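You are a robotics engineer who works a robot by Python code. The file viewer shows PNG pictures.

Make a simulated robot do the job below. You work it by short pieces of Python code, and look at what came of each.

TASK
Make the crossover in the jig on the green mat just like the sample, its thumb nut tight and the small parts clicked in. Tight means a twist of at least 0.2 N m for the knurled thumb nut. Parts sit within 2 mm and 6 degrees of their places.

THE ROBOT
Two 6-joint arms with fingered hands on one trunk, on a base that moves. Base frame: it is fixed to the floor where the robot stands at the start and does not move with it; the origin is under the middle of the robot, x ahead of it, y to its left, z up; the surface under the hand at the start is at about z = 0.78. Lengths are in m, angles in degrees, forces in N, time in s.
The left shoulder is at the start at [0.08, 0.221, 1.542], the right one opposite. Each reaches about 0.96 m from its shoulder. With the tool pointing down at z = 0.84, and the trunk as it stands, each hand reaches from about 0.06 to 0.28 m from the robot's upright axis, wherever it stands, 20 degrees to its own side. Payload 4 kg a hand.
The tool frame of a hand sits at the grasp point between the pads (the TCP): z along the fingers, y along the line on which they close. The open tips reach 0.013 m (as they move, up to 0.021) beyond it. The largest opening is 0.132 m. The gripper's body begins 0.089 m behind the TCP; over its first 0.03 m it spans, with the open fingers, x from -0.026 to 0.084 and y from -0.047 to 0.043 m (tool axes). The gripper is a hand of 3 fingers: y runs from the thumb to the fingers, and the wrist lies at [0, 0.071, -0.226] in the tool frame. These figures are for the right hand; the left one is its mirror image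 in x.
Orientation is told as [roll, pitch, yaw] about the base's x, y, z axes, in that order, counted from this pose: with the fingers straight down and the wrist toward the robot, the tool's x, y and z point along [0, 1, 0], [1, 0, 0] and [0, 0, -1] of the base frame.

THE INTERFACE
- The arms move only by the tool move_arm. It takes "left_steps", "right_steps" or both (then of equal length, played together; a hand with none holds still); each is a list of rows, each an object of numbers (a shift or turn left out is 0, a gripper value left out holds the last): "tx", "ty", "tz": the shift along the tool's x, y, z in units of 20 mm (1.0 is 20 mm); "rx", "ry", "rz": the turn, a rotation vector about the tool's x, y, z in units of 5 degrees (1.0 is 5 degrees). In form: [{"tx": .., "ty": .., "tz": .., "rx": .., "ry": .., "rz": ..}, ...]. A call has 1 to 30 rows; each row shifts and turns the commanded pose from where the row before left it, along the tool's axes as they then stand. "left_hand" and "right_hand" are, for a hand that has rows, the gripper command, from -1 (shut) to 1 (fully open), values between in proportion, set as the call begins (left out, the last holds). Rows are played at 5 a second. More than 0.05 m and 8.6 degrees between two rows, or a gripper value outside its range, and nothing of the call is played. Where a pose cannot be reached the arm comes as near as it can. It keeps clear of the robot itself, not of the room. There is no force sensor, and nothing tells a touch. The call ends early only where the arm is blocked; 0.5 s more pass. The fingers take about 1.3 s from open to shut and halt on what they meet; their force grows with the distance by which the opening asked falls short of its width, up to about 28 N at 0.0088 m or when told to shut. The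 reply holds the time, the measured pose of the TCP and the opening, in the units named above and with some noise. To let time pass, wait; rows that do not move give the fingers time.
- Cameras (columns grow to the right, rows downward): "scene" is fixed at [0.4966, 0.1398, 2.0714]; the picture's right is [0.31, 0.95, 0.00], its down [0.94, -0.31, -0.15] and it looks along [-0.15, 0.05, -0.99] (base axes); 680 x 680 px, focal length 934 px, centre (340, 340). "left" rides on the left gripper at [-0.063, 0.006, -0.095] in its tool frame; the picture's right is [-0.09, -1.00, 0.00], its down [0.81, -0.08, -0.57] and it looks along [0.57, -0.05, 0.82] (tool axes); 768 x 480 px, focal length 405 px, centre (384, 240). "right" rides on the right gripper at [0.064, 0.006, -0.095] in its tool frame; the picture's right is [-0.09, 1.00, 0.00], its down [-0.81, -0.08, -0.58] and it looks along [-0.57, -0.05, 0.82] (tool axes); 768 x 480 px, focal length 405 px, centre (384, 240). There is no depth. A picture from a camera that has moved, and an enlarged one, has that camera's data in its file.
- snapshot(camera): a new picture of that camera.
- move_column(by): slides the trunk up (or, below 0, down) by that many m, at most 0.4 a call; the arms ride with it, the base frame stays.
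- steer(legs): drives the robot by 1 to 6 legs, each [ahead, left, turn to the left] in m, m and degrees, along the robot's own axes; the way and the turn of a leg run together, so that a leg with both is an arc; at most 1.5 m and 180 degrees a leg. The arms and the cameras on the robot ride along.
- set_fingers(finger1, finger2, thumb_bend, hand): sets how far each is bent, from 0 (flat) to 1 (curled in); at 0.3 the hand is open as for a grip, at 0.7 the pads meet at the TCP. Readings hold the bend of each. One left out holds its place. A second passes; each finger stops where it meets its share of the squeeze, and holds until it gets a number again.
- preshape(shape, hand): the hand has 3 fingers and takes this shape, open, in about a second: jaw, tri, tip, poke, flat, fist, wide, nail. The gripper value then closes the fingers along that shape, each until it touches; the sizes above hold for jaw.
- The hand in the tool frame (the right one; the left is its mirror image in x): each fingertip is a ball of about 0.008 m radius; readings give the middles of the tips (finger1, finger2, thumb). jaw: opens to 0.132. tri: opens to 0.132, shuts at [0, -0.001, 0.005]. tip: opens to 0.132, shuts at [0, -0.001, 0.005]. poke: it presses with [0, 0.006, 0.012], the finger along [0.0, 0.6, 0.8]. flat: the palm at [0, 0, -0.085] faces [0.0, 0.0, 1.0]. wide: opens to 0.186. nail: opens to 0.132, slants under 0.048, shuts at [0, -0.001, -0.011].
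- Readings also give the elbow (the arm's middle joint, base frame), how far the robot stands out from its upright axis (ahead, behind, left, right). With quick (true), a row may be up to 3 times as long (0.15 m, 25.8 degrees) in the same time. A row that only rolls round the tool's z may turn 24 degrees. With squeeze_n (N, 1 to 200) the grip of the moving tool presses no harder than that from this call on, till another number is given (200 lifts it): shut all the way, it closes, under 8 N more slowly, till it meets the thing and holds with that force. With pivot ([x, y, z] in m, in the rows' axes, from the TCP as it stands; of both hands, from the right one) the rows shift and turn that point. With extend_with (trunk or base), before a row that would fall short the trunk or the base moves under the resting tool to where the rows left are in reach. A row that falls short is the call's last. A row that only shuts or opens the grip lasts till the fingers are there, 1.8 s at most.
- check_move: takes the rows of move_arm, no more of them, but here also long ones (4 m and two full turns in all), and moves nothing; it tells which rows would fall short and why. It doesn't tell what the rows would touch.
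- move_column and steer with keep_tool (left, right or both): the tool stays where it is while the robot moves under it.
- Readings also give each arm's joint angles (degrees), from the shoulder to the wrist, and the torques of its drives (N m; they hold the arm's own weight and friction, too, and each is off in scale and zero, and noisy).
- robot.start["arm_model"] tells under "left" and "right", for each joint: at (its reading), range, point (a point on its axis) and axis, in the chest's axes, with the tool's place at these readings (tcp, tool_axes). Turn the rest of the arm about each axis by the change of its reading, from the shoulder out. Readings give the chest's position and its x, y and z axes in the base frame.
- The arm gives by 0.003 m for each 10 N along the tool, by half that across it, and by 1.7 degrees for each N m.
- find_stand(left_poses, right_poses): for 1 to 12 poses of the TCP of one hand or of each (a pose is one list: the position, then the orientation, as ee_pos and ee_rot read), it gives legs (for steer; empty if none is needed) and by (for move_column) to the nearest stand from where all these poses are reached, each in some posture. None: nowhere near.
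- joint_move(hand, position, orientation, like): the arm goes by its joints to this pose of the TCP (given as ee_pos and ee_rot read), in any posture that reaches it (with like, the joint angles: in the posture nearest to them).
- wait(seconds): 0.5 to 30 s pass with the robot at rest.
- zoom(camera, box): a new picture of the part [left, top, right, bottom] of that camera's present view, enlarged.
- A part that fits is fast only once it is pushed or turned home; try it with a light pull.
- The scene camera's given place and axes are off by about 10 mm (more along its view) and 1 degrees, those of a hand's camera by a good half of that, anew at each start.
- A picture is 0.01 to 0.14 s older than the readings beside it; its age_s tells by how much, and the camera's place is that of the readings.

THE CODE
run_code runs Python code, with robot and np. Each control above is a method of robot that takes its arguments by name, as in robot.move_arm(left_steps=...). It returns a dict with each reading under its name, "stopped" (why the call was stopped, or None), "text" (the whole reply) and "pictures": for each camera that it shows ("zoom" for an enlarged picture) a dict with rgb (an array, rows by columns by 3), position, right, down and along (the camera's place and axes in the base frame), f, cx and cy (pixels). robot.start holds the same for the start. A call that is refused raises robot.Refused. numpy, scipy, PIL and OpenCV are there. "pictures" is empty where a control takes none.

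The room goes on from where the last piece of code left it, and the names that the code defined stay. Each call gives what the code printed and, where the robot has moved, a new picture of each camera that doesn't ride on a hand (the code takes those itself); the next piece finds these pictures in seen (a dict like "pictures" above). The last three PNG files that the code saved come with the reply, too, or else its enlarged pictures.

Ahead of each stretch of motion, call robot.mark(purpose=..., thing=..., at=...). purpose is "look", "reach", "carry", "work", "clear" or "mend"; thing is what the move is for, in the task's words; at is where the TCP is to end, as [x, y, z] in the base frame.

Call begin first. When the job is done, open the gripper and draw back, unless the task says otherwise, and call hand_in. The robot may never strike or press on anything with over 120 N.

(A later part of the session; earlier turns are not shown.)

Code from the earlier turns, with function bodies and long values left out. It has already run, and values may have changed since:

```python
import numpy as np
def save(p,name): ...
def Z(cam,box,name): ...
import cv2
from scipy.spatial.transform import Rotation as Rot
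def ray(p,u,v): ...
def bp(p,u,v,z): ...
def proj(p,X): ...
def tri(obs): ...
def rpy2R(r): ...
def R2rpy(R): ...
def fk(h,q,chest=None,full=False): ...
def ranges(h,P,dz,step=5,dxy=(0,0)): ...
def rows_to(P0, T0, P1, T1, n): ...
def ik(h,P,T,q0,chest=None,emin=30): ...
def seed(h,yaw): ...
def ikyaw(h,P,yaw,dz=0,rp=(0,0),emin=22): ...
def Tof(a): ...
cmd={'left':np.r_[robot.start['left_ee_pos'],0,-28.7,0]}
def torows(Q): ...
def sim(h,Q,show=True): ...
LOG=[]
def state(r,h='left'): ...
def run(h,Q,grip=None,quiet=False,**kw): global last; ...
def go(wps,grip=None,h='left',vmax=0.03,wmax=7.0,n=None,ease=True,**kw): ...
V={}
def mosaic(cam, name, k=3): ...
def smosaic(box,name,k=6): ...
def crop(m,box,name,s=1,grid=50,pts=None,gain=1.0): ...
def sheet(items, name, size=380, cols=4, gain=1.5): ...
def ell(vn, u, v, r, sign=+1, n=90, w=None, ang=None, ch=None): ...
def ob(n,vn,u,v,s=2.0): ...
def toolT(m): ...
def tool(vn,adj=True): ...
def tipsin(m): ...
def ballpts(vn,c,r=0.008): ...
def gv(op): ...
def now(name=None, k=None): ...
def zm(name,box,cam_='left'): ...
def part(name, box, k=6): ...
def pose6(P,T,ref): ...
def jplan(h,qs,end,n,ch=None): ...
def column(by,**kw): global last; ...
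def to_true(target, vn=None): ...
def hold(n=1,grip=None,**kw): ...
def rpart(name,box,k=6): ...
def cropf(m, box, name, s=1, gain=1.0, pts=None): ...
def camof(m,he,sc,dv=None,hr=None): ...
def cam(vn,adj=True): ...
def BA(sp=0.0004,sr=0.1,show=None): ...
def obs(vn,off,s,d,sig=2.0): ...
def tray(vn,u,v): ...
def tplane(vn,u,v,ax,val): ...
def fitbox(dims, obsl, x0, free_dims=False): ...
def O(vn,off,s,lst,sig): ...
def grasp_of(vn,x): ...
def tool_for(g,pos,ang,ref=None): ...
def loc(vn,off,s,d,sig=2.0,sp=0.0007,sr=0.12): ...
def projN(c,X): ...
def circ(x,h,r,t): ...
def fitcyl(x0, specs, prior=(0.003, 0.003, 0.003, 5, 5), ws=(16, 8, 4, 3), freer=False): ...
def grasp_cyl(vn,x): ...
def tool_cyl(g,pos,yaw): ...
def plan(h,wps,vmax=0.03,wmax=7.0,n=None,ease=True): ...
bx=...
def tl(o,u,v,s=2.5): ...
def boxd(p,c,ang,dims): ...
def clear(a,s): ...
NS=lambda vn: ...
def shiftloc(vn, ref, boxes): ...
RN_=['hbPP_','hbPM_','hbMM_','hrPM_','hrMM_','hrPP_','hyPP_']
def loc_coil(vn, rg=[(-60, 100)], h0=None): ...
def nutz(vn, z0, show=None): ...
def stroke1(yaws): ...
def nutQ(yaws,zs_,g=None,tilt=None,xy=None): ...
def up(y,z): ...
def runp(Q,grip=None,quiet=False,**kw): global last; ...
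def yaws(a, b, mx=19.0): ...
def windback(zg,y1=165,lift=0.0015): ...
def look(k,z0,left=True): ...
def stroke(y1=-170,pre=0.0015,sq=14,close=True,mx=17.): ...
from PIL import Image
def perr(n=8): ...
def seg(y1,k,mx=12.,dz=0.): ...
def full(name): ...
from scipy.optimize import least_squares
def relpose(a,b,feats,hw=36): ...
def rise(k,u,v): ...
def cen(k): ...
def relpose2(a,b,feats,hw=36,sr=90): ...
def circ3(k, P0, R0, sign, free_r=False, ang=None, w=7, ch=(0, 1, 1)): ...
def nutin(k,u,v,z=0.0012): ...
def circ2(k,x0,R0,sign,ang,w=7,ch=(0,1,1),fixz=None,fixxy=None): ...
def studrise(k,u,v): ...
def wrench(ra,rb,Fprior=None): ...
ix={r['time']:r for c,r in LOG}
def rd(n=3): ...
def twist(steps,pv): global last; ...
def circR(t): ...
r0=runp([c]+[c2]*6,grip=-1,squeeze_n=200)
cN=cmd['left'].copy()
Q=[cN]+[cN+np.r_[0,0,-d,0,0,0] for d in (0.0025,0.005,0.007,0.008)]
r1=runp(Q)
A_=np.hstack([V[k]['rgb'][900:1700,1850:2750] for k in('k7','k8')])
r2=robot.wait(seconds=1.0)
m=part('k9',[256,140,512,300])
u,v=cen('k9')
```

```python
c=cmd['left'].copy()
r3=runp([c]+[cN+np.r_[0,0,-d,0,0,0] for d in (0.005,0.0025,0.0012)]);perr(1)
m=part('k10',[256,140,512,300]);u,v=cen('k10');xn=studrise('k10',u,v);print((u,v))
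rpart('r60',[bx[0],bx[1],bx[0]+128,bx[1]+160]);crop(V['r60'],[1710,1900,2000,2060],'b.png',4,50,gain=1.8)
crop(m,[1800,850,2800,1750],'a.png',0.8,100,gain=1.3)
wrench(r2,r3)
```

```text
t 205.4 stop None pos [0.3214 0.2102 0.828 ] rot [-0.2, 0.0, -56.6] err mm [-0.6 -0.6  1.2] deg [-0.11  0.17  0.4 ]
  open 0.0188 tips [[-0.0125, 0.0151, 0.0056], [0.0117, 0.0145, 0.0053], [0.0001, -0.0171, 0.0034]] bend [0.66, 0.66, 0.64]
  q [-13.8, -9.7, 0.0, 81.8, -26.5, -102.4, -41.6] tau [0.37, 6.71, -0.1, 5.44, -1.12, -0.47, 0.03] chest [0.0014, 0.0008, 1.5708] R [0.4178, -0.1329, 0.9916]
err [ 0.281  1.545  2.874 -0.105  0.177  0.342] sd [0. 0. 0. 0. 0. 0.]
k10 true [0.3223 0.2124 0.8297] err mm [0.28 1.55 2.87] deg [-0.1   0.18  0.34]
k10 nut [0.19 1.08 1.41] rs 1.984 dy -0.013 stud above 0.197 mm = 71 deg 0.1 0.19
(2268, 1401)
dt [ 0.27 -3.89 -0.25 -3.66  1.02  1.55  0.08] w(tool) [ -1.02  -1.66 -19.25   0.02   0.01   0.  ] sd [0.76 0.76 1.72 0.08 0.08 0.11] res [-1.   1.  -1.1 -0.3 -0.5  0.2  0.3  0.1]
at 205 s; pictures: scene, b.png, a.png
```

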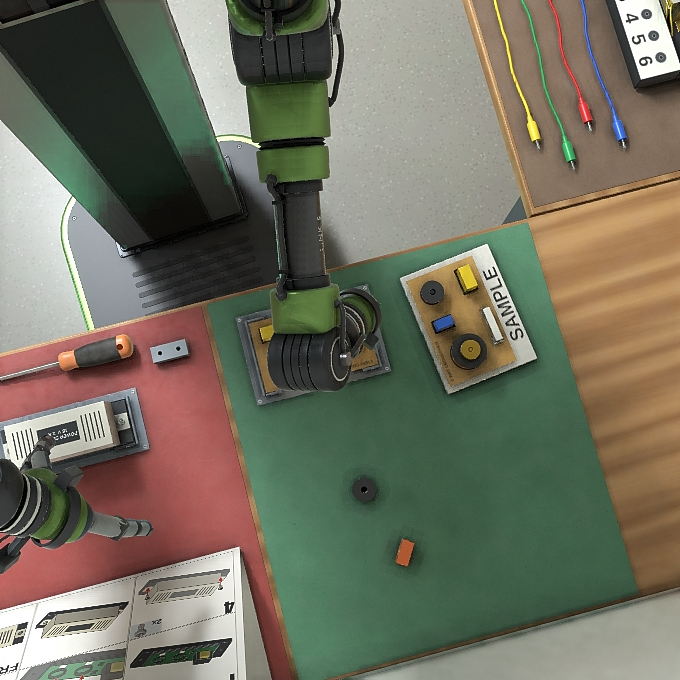

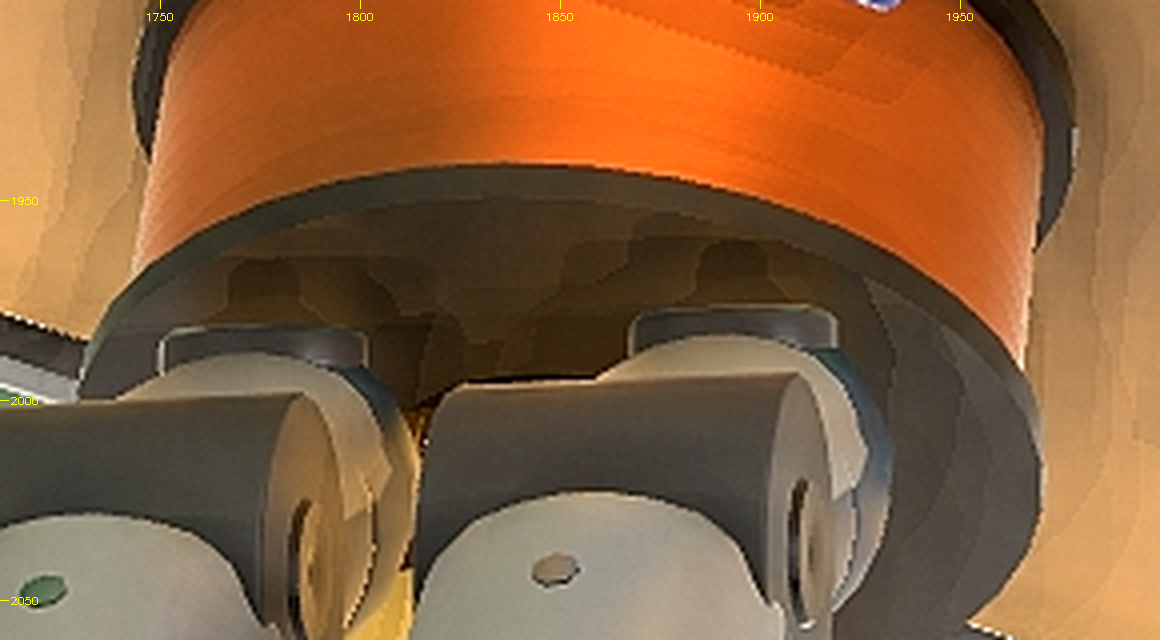

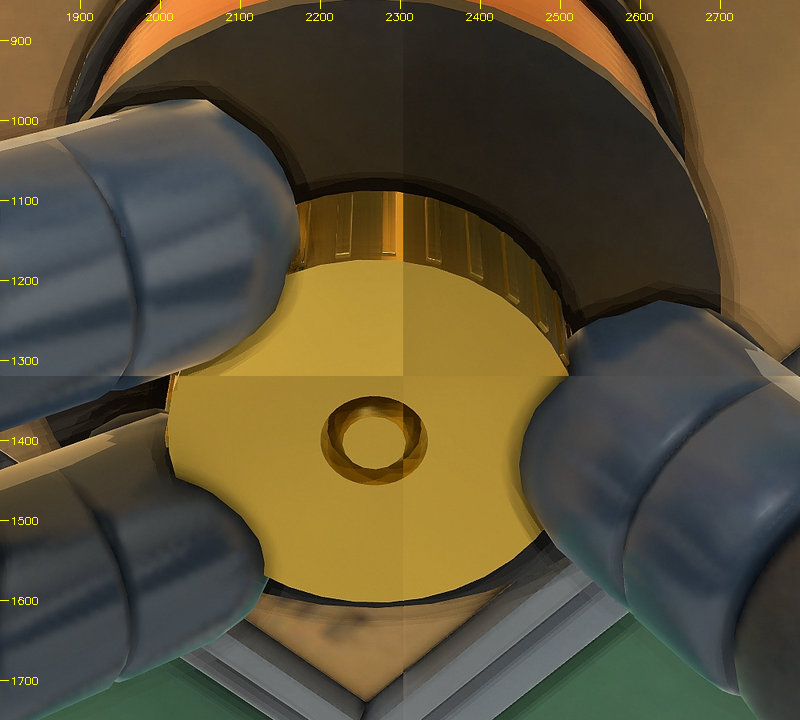

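```python
robot.mark(purpose='work',thing='thumb nut',at=[0.3216,0.2099,0.8275])
r4=twist([3,4,4,3,1.5,0.5],[0.0002,0.0011,0]);perr(1)
m=part('k11',[256,140,512,300]);u,v=cen('k11');xn=studrise('k11',u,v);print((u,v))
crop(m,[1800,850,2800,1750],'a.png',0.8,100,gain=1.3)
rpart('r61',[bx[0],bx[1],bx[0]+128,bx[1]+160]);crop(V['r61'],[bx[0]*6,bx[1]*6,bx[0]*6+768,bx[1]*6+600],'c.png',1.3,100,gain=1.4)
```

```text
t 207.0 stop None pos [0.3228 0.2103 0.8288] rot [-0.5, 0.0, -72.5] err mm [ 0.6 -0.7  2. ] deg [-0.15  0.48  0.5 ]
  open 0.0185 tips [[-0.0114, 0.0154, 0.005], [0.0123, 0.0121, 0.0038], [0.0001, -0.0171, 0.0034]] bend [0.66, 0.67, 0.64]
  q [-16.3, -11.6, 0.0, 83.6, -32.4, -96.0, -52.9] tau [0.26, 3.4, -0.26, 5.35, -0.71, -0.8, -0.44] chest [0.0016, 0.0011, 1.5711] R [0.4178, -0.1327, 0.9917]
err [ 0.547  0.799  0.604 -0.157  0.421  0.347] sd [0. 0. 0. 0. 0. 0.]
k11 true [0.3228 0.2118 0.8274] err mm [0.55 0.8  0.6 ] deg [-0.16  0.42  0.35]
k11 nut [-1.55  1.3   1.78] rs 1.985 dy -0.013 stud above 0.198 mm = 71 deg 0.1 0.17
(2266, 1368)
at 207 s; pictures: scene, a.png, c.png
```

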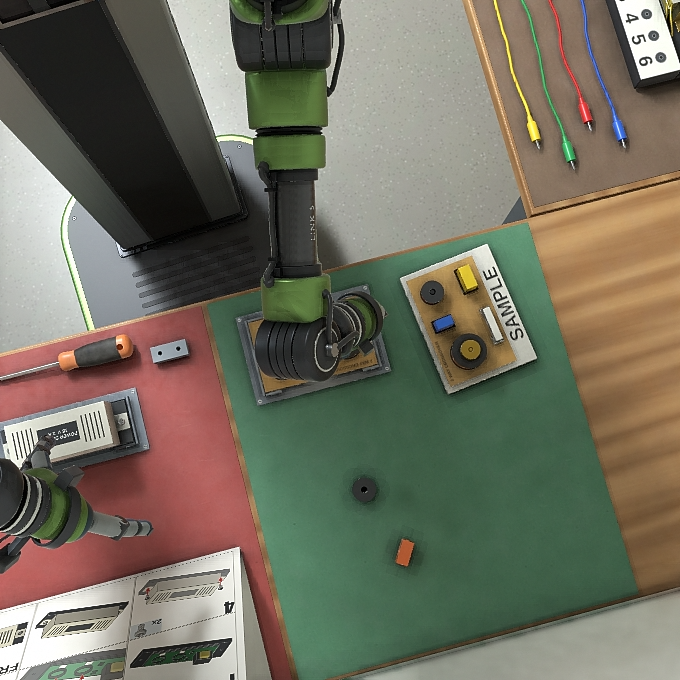

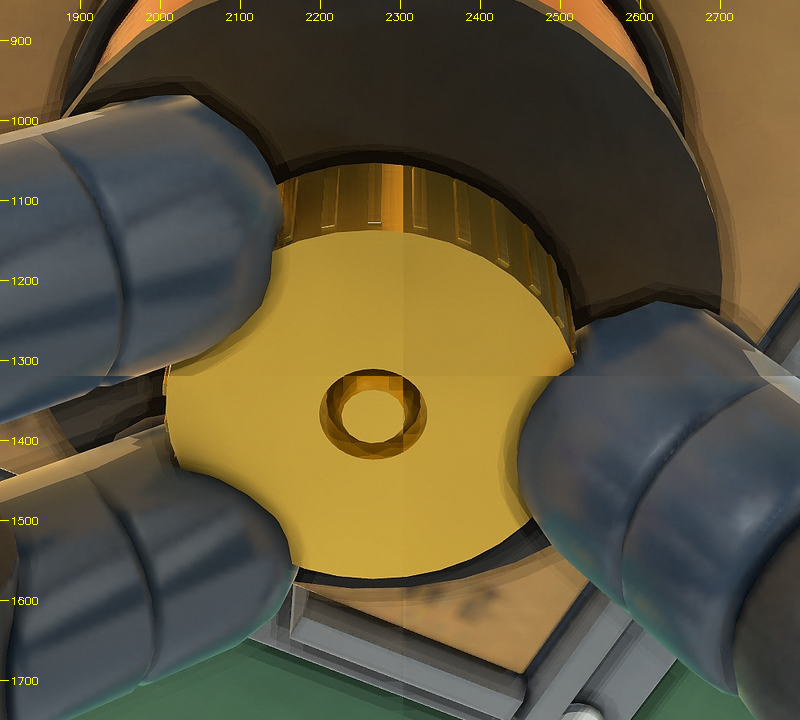

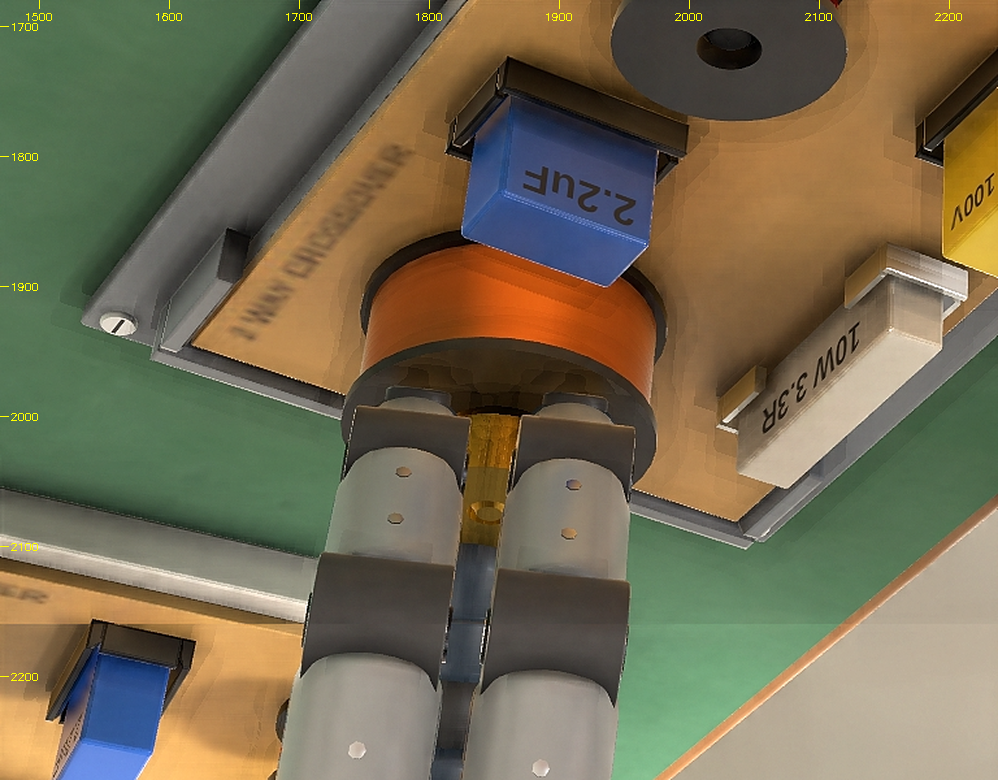

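```python
rb=rd(1);full('h8')
robot.mark(purpose='clear',thing='thumb nut',at=[float(x) for x in cmd['left'][:3]])
c=cmd['left'].copy()
r=runp([c,c],grip=gv(0.045));perr(1);full('h9')
rb2=dict(rb);rb2['left_joint torques']=(rb['left_joint torques']+np.array(r4['left_joint torques']))/2
wrench(rb,r);wrench(rb2,r)
m=part('k12',[256,140,512,300]);u,v=cen('k12');xn=studrise('k12',u,v);print((u,v))
crop(m,[1800,850,2800,1750],'a.png',0.8,100,gain=1.3)
Image.fromarray(V['h9']['rgb']).resize((1152,720)).save('b.png')
```

```text
207.5 [0.41, 4.1, -0.37, 4.97, -0.6, -0.92, -0.39] [-0.4, 0.0, -72.8] 0.0185
tips [[-11.4, 15.4, 5.0], [12.3, 12.1, 3.8], [0.1, -17.1, 3.4]] q [-16.3 -11.7   0.   83.6 -32.4 -96.  -53. ]
h8 true [0.3228 0.2117 0.8274] err mm [0.56 0.71 0.59] deg [-0.18  0.43  0.29]
t 209.3 stop None pos [0.3225 0.2103 0.829 ] rot [-0.4, 0.1, -72.9] err mm [ 0.3 -0.7  2.2] deg [-0.02  0.41  0.1 ]
  open 0.0451 tips [[-0.0119, 0.0311, 0.0046], [0.0122, 0.0311, 0.005], [-0.0002, -0.0314, 0.0038]] bend [0.56, 0.56, 0.56]
  q [-16.3, -11.7, 0.0, 83.6, -32.5, -96.0, -53.0] tau [0.71, 4.39, -0.47, 4.27, -0.65, -0.47, -0.2] chest [0.0013, 0.0008, 1.5711] R [0.4178, -0.1328, 0.9915]
err [ 0.248  0.73   0.786 -0.094  0.463  0.177] sd [0. 0. 0. 0. 0. 0.]
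h9 true [0.3225 0.2117 0.8276] err mm [0.25 0.73 0.79] deg [-0.09  0.46  0.18]
dt [-0.3  -0.29  0.1   0.7   0.05 -0.45 -0.19] w(tool) [ 1.9  -0.21  4.14 -0.   -0.   -0.03] sd [0.76 0.81 1.76 0.08 0.08 0.11] res [ 0.2  0.2 -0.2  0.  -0.  -0.  -0.  -0.1]
dt [-0.38 -0.64  0.15  0.89 -0.01 -0.39 -0.22] w(tool) [ 1.8  -0.09  4.07  0.   -0.01 -0.09] sd [0.76 0.81 1.76 0.08 0.08 0.11] res [ 0.3  0.7 -0.5  0.1 -0.2 -0.1  0.  -0.1]
k12 true [0.3225 0.2117 0.8276] err mm [0.25 0.73 0.79] deg [-0.09  0.46  0.18]
k12 nut [-1.34  1.37  1.96] rs 1.981 dy -0.009 stud above 0.082 mm = 29 deg 0.1 0.18
(2265, 1369)
at 209 s; pictures: scene, a.png, b.png
```

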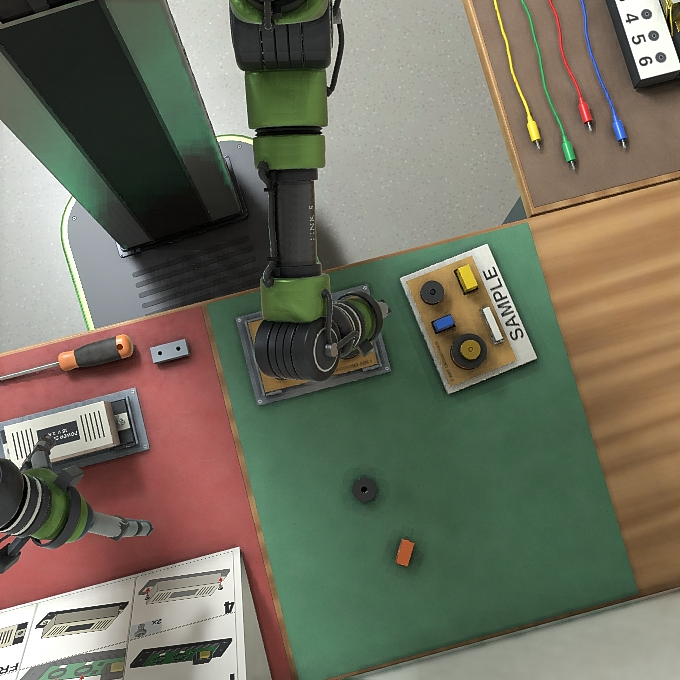

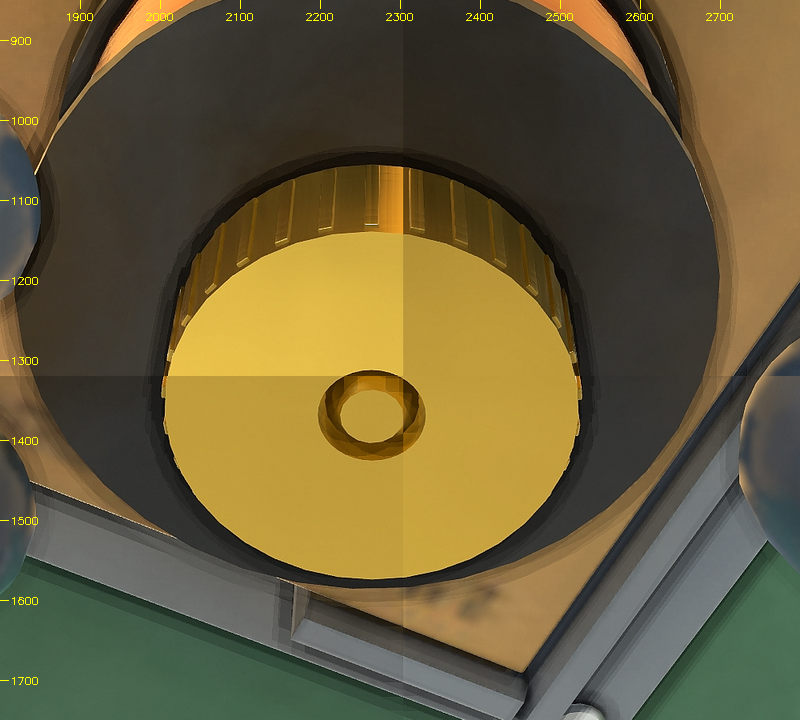

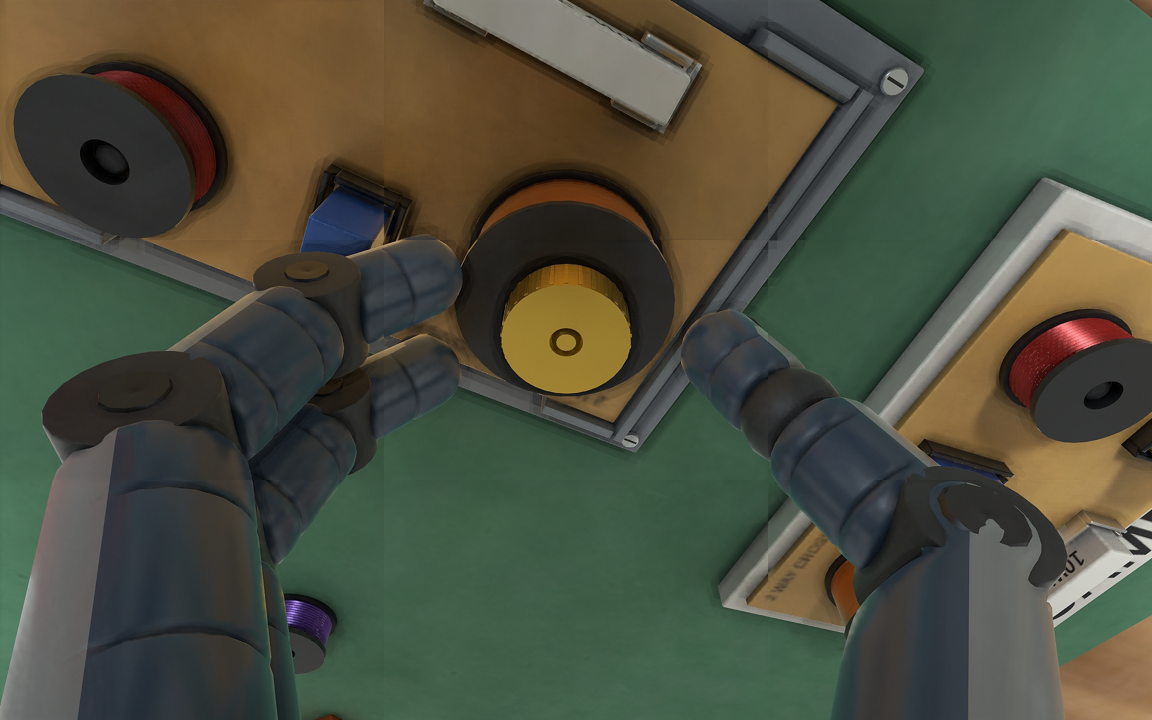

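```python
def relpose3(a,b,feats,hw=26,x0=None):
    # features picked in picture a (1152-wide coordinates); search round the prediction, with a warped template
    A,B=V[a],V[b];ga=cv2.GaussianBlur(A['rgb'].astype(np.float32).mean(2),(0,0),1.0);gb=cv2.GaussianBlur(B['rgb'].astype(np.float32).mean(2),(0,0),1.0)
    C=np.array([A['right'],A['down'],A['along']]).T;U,_,Wt=np.linalg.svd(C);C=U@Wt;o=np.array(A['position']);f=A['f'];P,T=toolT(A);x=np.zeros(6) if x0 is None else np.array(x0,float)
    def pj(x,X):
        Rm=Rot.from_rotvec(np.radians(x[3:])).as_matrix();o2=P+x[:3]/1000+Rm@(o-P);q=(X-o2)@(Rm@C);return np.stack([A['cx']+f*q[...,0]/q[...,2],A['cy']+f*q[...,1]/q[...,2]],-1)
    def bk(u,v,z):
        d=np.stack([(u-A['cx'])/f,(v-A['cy'])/f,np.ones_like(u*1.)],-1)@C.T;return o+d*((z-o[2])/d[...,2])[...,None]
    for sr in (30,8):
        X=[];Y=[];N=[]
        for (u,v,z) in feats:
            u=int(u*2);v=int(v*2);T_=ga[max(v-hw,0):v+hw+1,max(u-hw,0):u+hw+1]
            if T_.shape!=(2*hw+1,2*hw+1): continue
            uu,vv=np.meshgrid(np.arange(u-hw-sr,u+hw+sr+1.),np.arange(v-hw-sr,v+hw+sr+1.));W=pj(x,bk(uu,vv,z)).astype(np.float32);S=cv2.remap(gb,W[...,0],W[...,1],cv2.INTER_LINEAR,borderMode=cv2.BORDER_REPLICATE)
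            R=cv2.matchTemplate(S,T_,cv2.TM_CCOEFF_NORMED);_,mx,_,(i,j)=cv2.minMaxLoc(R)
            if i in(0,2*sr) or j in(0,2*sr) or mx<0.93: continue
            p=R[j-1:j+2,i-1:i+2];g=np.array([(p[1,2]-p[1,0])/2,(p[2,1]-p[0,1])/2]);H=np.array([[p[1,2]-2*p[1,1]+p[1,0],(p[2,2]-p[2,0]-p[0,2]+p[0,0])/4],[0,p[2,1]-2*p[1,1]+p[0,1]]]);H[1,0]=H[0,1];s=-np.linalg.solve(H,g)
            X.append(bk(np.array(u*1.),np.array(v*1.),z));Y.append(pj(x,bk(np.array(u+i-sr+s[0]),np.array(v+j-sr+s[1]),z)));N.append((u//2,v//2))
        X=np.array(X);Y=np.array(Y);s=least_squares(lambda x:(pj(x,X)-Y).ravel(),x,loss='cauchy',f_scale=0.7);x=s.x
    print(a,b,'moved mm',x[:3].round(2),'deg',x[3:].round(3),[(n,r.round(1).tolist()) for n,r in zip(N,s.fun.reshape(-1,2))]);return x
F2=[(893,235,0.785),(915,232,0.783),(822,142,0.792),(950,358,0.787),(953,405,0.791),(1117,573,0.787),(545,597,0.787),(567,623,0.791),(40,540,0.80),(25,487,0.785),(20,628,0.80),(775,535,0.797),(805,630,0.815),(712,712,0.83),(1035,75,0.0),(1080,160,0.0),(1100,305,0.76),(1055,625,0.815)]
relpose3('h3','h2',F2,x0=[3.7,3.3,-1,0,0,0.5])
F4=[(894,81,0.785),(921,66,0.783),(631,441,0.785),(1047,180,0.787),(1065,233,0.791),(722,598,0.787),(748,600,0.791),(1101,396,0.80),(310,605,0.785),(760,35,0.792),(110,240,0.792),(930,443,0.795)]
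relpose3('h9','h8',F4)
for t in (182.8,184.8): print(ix[t]['chest axes'],ix[t]['robot x, y, heading'])
```

```text
h3 h2 moved mm [3.27 3.2  0.2 ] deg [ 0.018 -0.083  0.552] [((893, 235), [0.1, 0.2]), ((915, 232), [-0.0, 0.4]), ((822, 142), [-2.2, -0.2]), ((950, 358), [0.1, -0.7]), ((953, 405), [0.1, 0.2]), ((1117, 573), [-0.3, 0.1]), ((545, 597), [-0.1, -0.2]), ((567, 623), [0.1, 0.1]), ((1055, 625), [0.2, -0.1])]
h9 h8 moved mm [ 0.26  0.02 -0.32] deg [-0.066 -0.053  0.103] [((894, 81), [0.0, -0.1]), ((921, 66), [-0.2, -0.1]), ((631, 441), [-0.1, 0.0]), ((1047, 180), [0.1, -0.0]), ((1065, 233), [0.1, 0.3]), ((722, 598), [0.2, 0.0]), ((748, 600), [0.1, -0.1]), ((1101, 396), [-0.4, 0.1]), ((760, 35), [0.1, -0.3]), ((110, 240), [0.1, 0.1])]
[[1.0, 0.0, -0.0019], [0.0, 1.0, -0.0014], [0.0019, 0.0014, 1.0]] [0.0004, -0.0013, -0.0]
[[1.0, 0.0, -0.0011], [0.0, 1.0, 0.0001], [0.0011, -0.0001, 1.0]] [0.0003, -0.0014, -0.0]
at 209 s; pictures: none, as the robot has not moved
```

```python
def half(k):
    m=dict(V[k]);g=cv2.resize(m['rgb'],(768,480),interpolation=cv2.INTER_AREA);m['rgb']=cv2.resize(g,(2304,1440),interpolation=cv2.INTER_CUBIC);m['f']=m['f']/2;m['cx']/=2;m['cy']/=2;V[k+'h']=m;return k+'h'
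F5=[(902,188,0.785),(926,185,0.783),(993,307,0.787),(998,355,0.791),(611,606,0.787),(635,625,0.791),(1083,619,0.815),(1098,486,0.795),(803,111,0.792),(64,115,0.792),(1135,195,0.76),(570,456,0.785)]
F5=[(u+4,v-6,z) for u,v,z in F5]
relpose3(half('k5'),half('k4'),F5);relpose3(half('k6'),half('k10'),F5);relpose3('k6h',half('k9'),F5)
print(cmd)
```

```text
k5h k4h moved mm [0.76 0.17 0.28] deg [-0.451 -0.233  0.098] [((906, 182), [0.4, -0.1]), ((930, 179), [-0.1, -0.3]), ((997, 301), [-0.0, -0.1]), ((1002, 349), [0.3, -0.0]), ((615, 600), [0.2, -0.1]), ((639, 619), [-0.2, 0.0]), ((1087, 613), [-0.1, 0.1]), ((1102, 480), [-0.5, 0.2]), ((807, 105), [-0.4, 0.1]), ((574, 450), [0.4, 0.3])]
k6h k10h moved mm [ 0.23  0.41 -1.46] deg [-0.082  0.024  0.032] [((906, 182), [0.0, -0.1]), ((930, 179), [0.0, 0.1]), ((997, 301), [0.1, 0.1]), ((1002, 349), [0.0, -0.4]), ((615, 600), [0.1, -0.3]), ((639, 619), [0.2, 0.4]), ((1087, 613), [6.2, -2.9]), ((1102, 480), [-0.1, 0.3]), ((807, 105), [-0.3, 0.3]), ((68, 109), [-0.1, -0.2]), ((574, 450), [0.1, -0.0])]
k6h k9h moved mm [ 0.31  0.26 -2.26] deg [-0.078 -0.222  0.04 ] [((906, 182), [0.0, -0.1]), ((930, 179), [-0.2, -0.0]), ((997, 301), [0.6, 0.9]), ((1002, 349), [0.4, -0.7]), ((615, 600), [0.5, -0.6]), ((639, 619), [-0.2, 0.3]), ((1087, 613), [7.6, -3.6]), ((1102, 480), [-0.5, 0.1]), ((807, 105), [-0.3, 0.1]), ((68, 109), [-0.0, -0.2]), ((574, 450), [0.1, 0.2])]
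{'left': array([  0.3222,   0.211 ,   0.8268, -73.    ,   0.    ,   0.    ]), 'right': array([   0.42,   -0.13,    0.99, -145.  ,    0.  ,  -10.  ])}
at 209 s; pictures: none, as the robot has not moved
```

```python
c=cmd['left'].copy()
W1=[c[0],c[1],0.875,-73,0,0];W2=[0.31,0.27,0.99,-85,0,0]
Q=plan('left',[[c[0],c[1],0.90,-74,0,0],W2]);o=sim('left',Q)
robot.mark(purpose='clear',thing='thumb nut',at=W2[:3])
if o[:,4].min()>-112 and o[:,-1].max()<1.0:
    go([W1],vmax=0.018)
    go([W2],grip=1.0,vmax=0.03)
    p=robot.snapshot(camera='left')['pictures']['left'];Image.fromarray(p['rgb']).save('a.png')
    rpart('r62',[bx[0],bx[1],bx[0]+128,bx[1]+160]);crop(V['r62'],[bx[0]*6,bx[1]*6,bx[0]*6+768,bx[1]*6+600],'c.png',1.3,100,gain=1.4)
else: print(o.round(1))
```

```text
n 8 qmin [ -16.  -22.   83.  -40. -107.  -87.    0.] qmax [ -5.1 -11.3 119.1 -32.6 -95.3 -52.8   0. ] maxstep 7.3
t 210.6 stop None pos [0.3231 0.2111 0.8755] rot [-0.4, 0.1, -72.9] err mm [0.9 0.1 0.5] deg [-0.02  0.41  0.1 ]
  open 0.0451 tips [[-0.0119, 0.0311, 0.0046], [0.0122, 0.0311, 0.005], [-0.0002, -0.0314, 0.0038]] bend [0.56, 0.56, 0.56]
  q [-16.3, -14.3, 0.0, 94.2, -33.2, -102.7, -57.4] tau [0.66, 2.86, -0.54, 5.44, -0.73, -0.65, -0.26] chest [0.0012, 0.0008, 1.5711] R [0.4177, -0.1328, 0.9915]
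t 212.4 stop None pos [0.3108 0.2699 0.9906] rot [0.1, 0.2, -84.9] err mm [ 0.8 -0.1  0.6] deg [ 0.21 -0.08  0.1 ]
  open 0.131 tips [[-0.0122, 0.0742, 0.0051], [0.0119, 0.074, 0.0056], [0.0008, -0.0746, 0.0044]] bend [0.3, 0.3, 0.3]
  q [-5.3, -22.3, 0.0, 119.8, -40.5, -102.3, -86.8] tau [0.23, 1.69, -0.18, 5.65, -0.82, -0.29, -0.2] chest [0.0009, 0.001, 1.5711] R [0.4175, -0.1327, 0.9917]
at 212 s; pictures: scene, a.png, c.png
```

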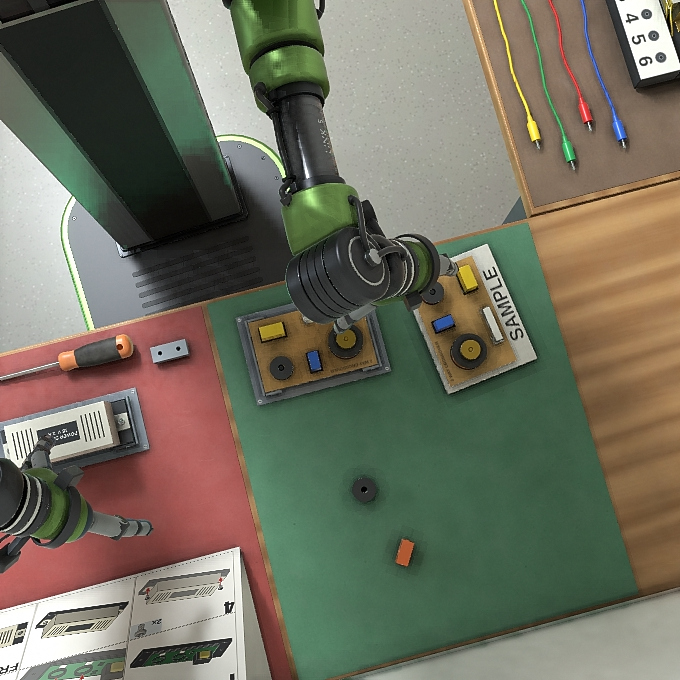

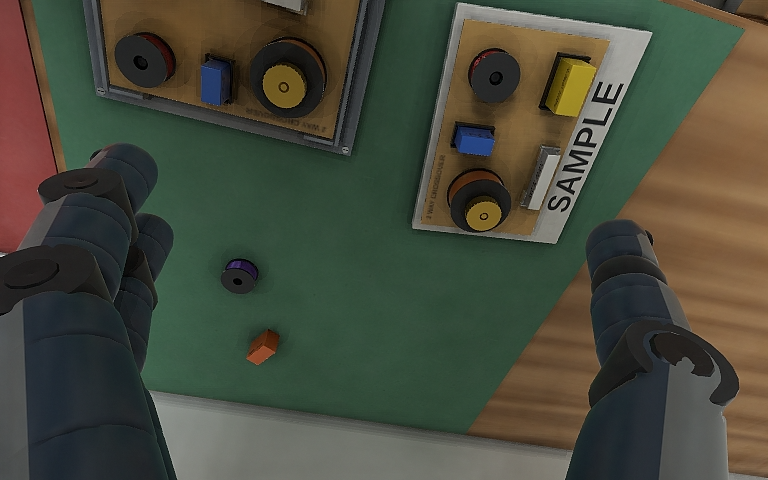

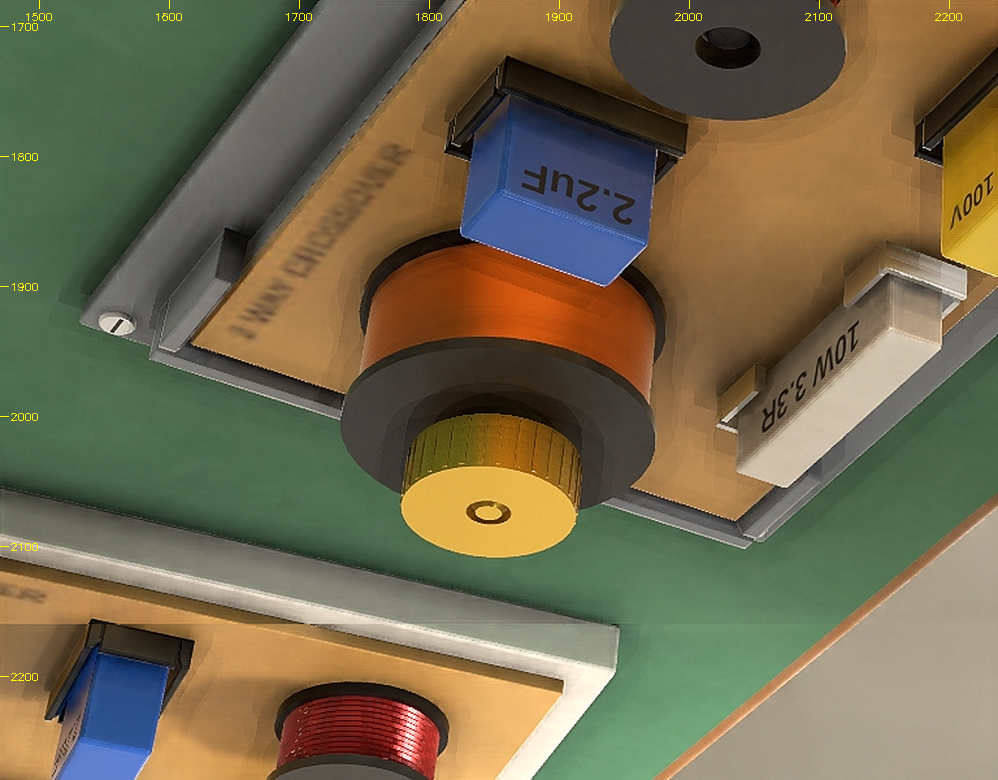

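```python
z=robot.zoom(camera='right',box=[224,220,480,400])['pictures']['zoom'];Image.fromarray(np.rot90(z['rgb'],2)).resize((1152,int(1152*z['rgb'].shape[0]/z['rgb'].shape[1]))).save('a.png')
z=robot.zoom(camera='right',box=[200,320,456,480])['pictures']['zoom'];Image.fromarray(np.rot90(z['rgb'],2)).resize((1152,720)).save('b.png')
z=robot.zoom(camera='scene',box=[225,170,555,500])['pictures']['zoom'];Image.fromarray(z['rgb']).resize((1000,1000)).save('c.png')
shiftloc('r62','r21',RN_);print(nutz('r62',0.8265))
```

```text
r62 dv [1.58 0.07 0.33] [ 0.04 -0.12  0.07] res [-0.4 -0.5 -0.6 -0.1 -1.   0.2  0.8  0.3  0.4  0.6  1.8 -0.2 -1.  -0.3]
r62 nut top [0.3214 0.21   0.8267] match 0.58 ell [17.9 34.7] 0.15
[0.3214 0.21   0.8267]
at 212 s; pictures: a.png, b.png, c.png
```

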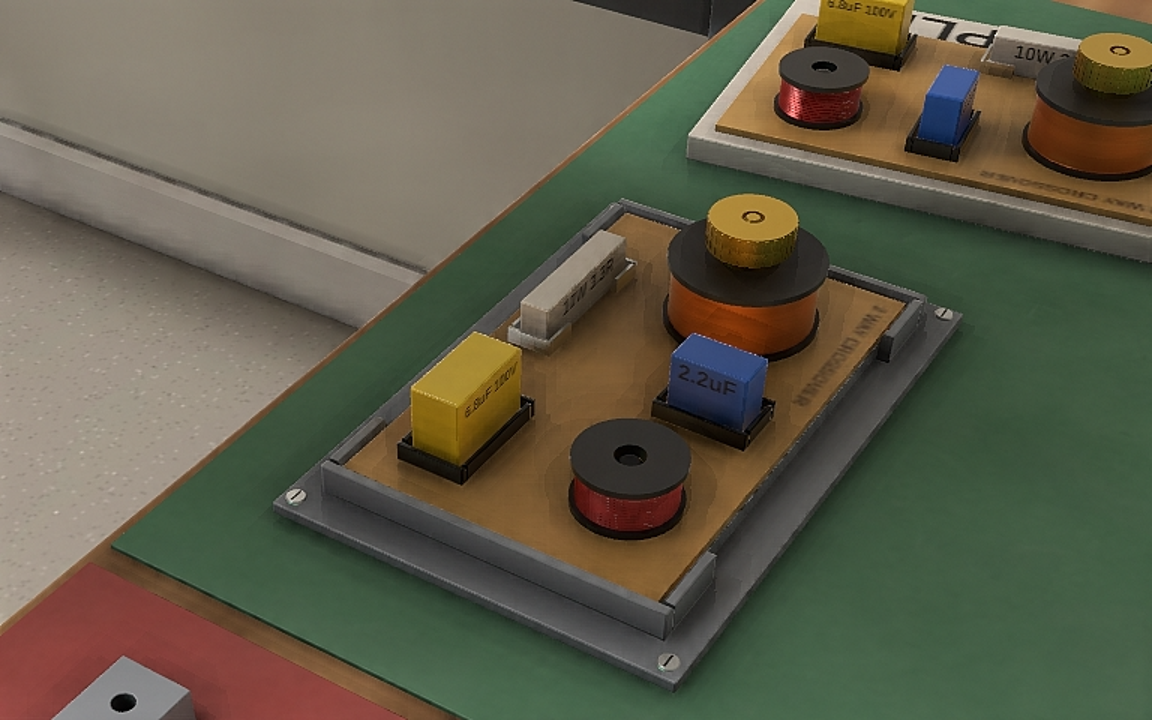

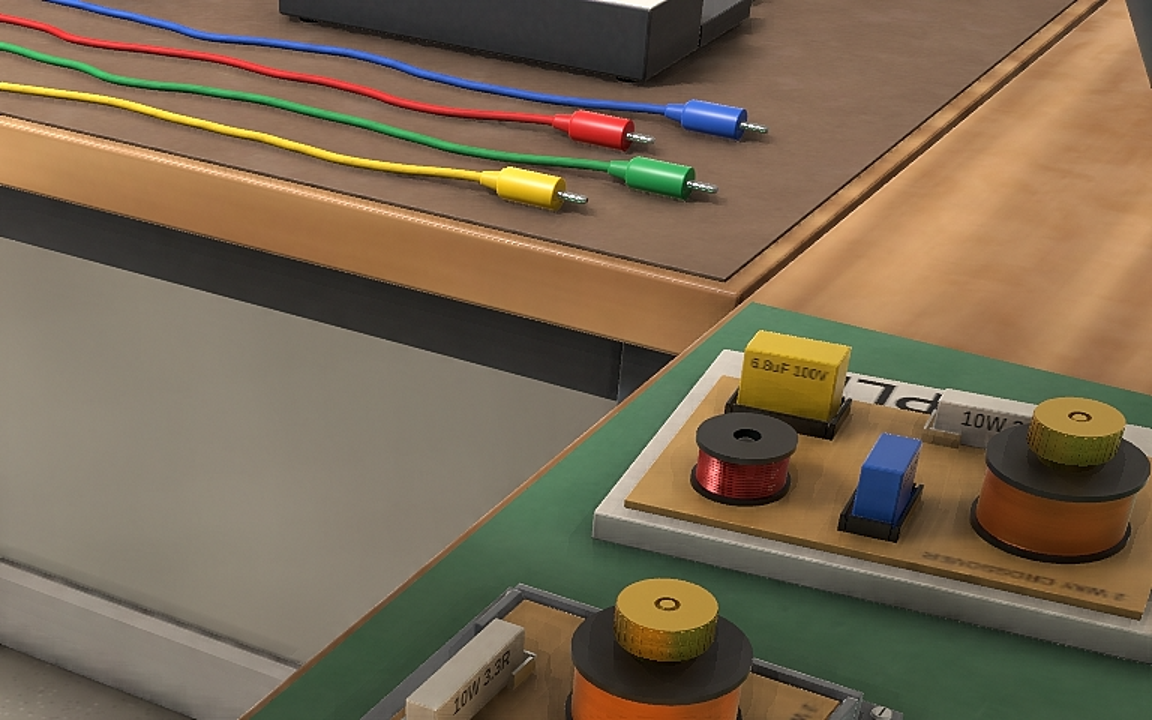

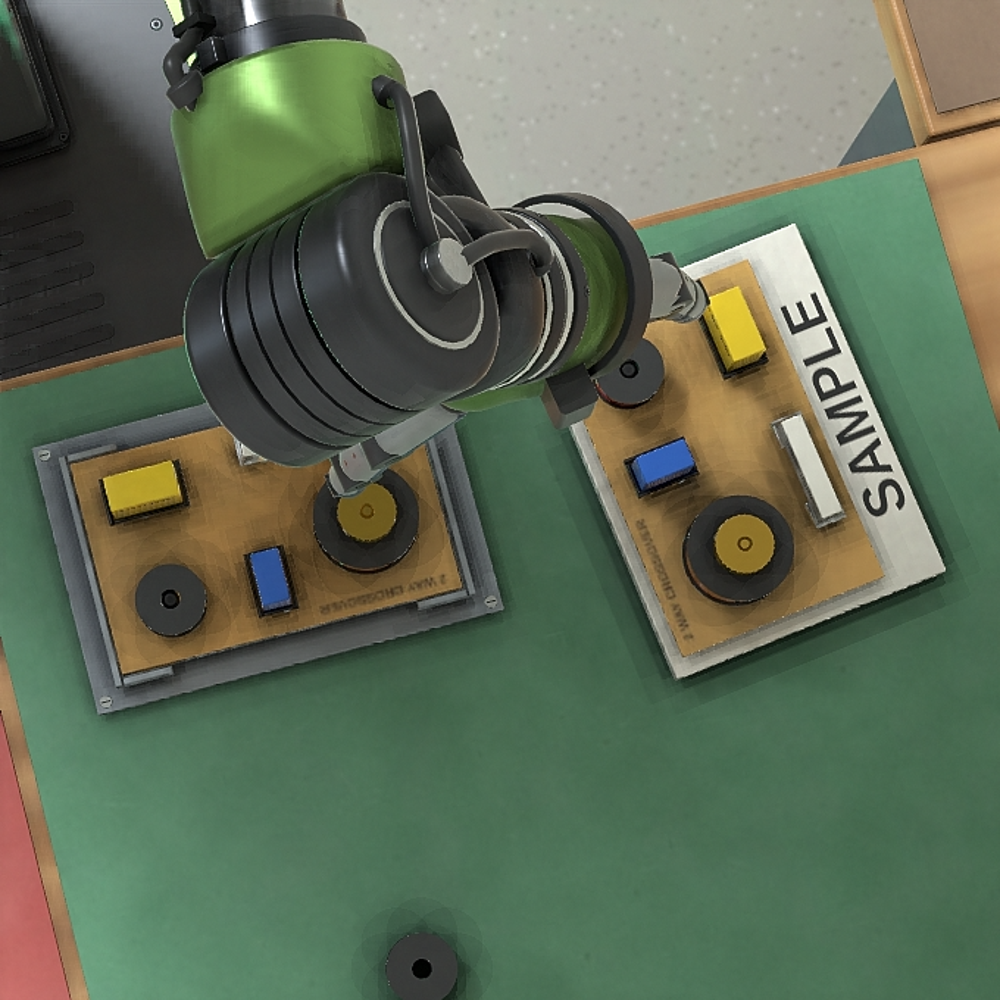

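Request:
hand_in()

```text
Handed in.
```

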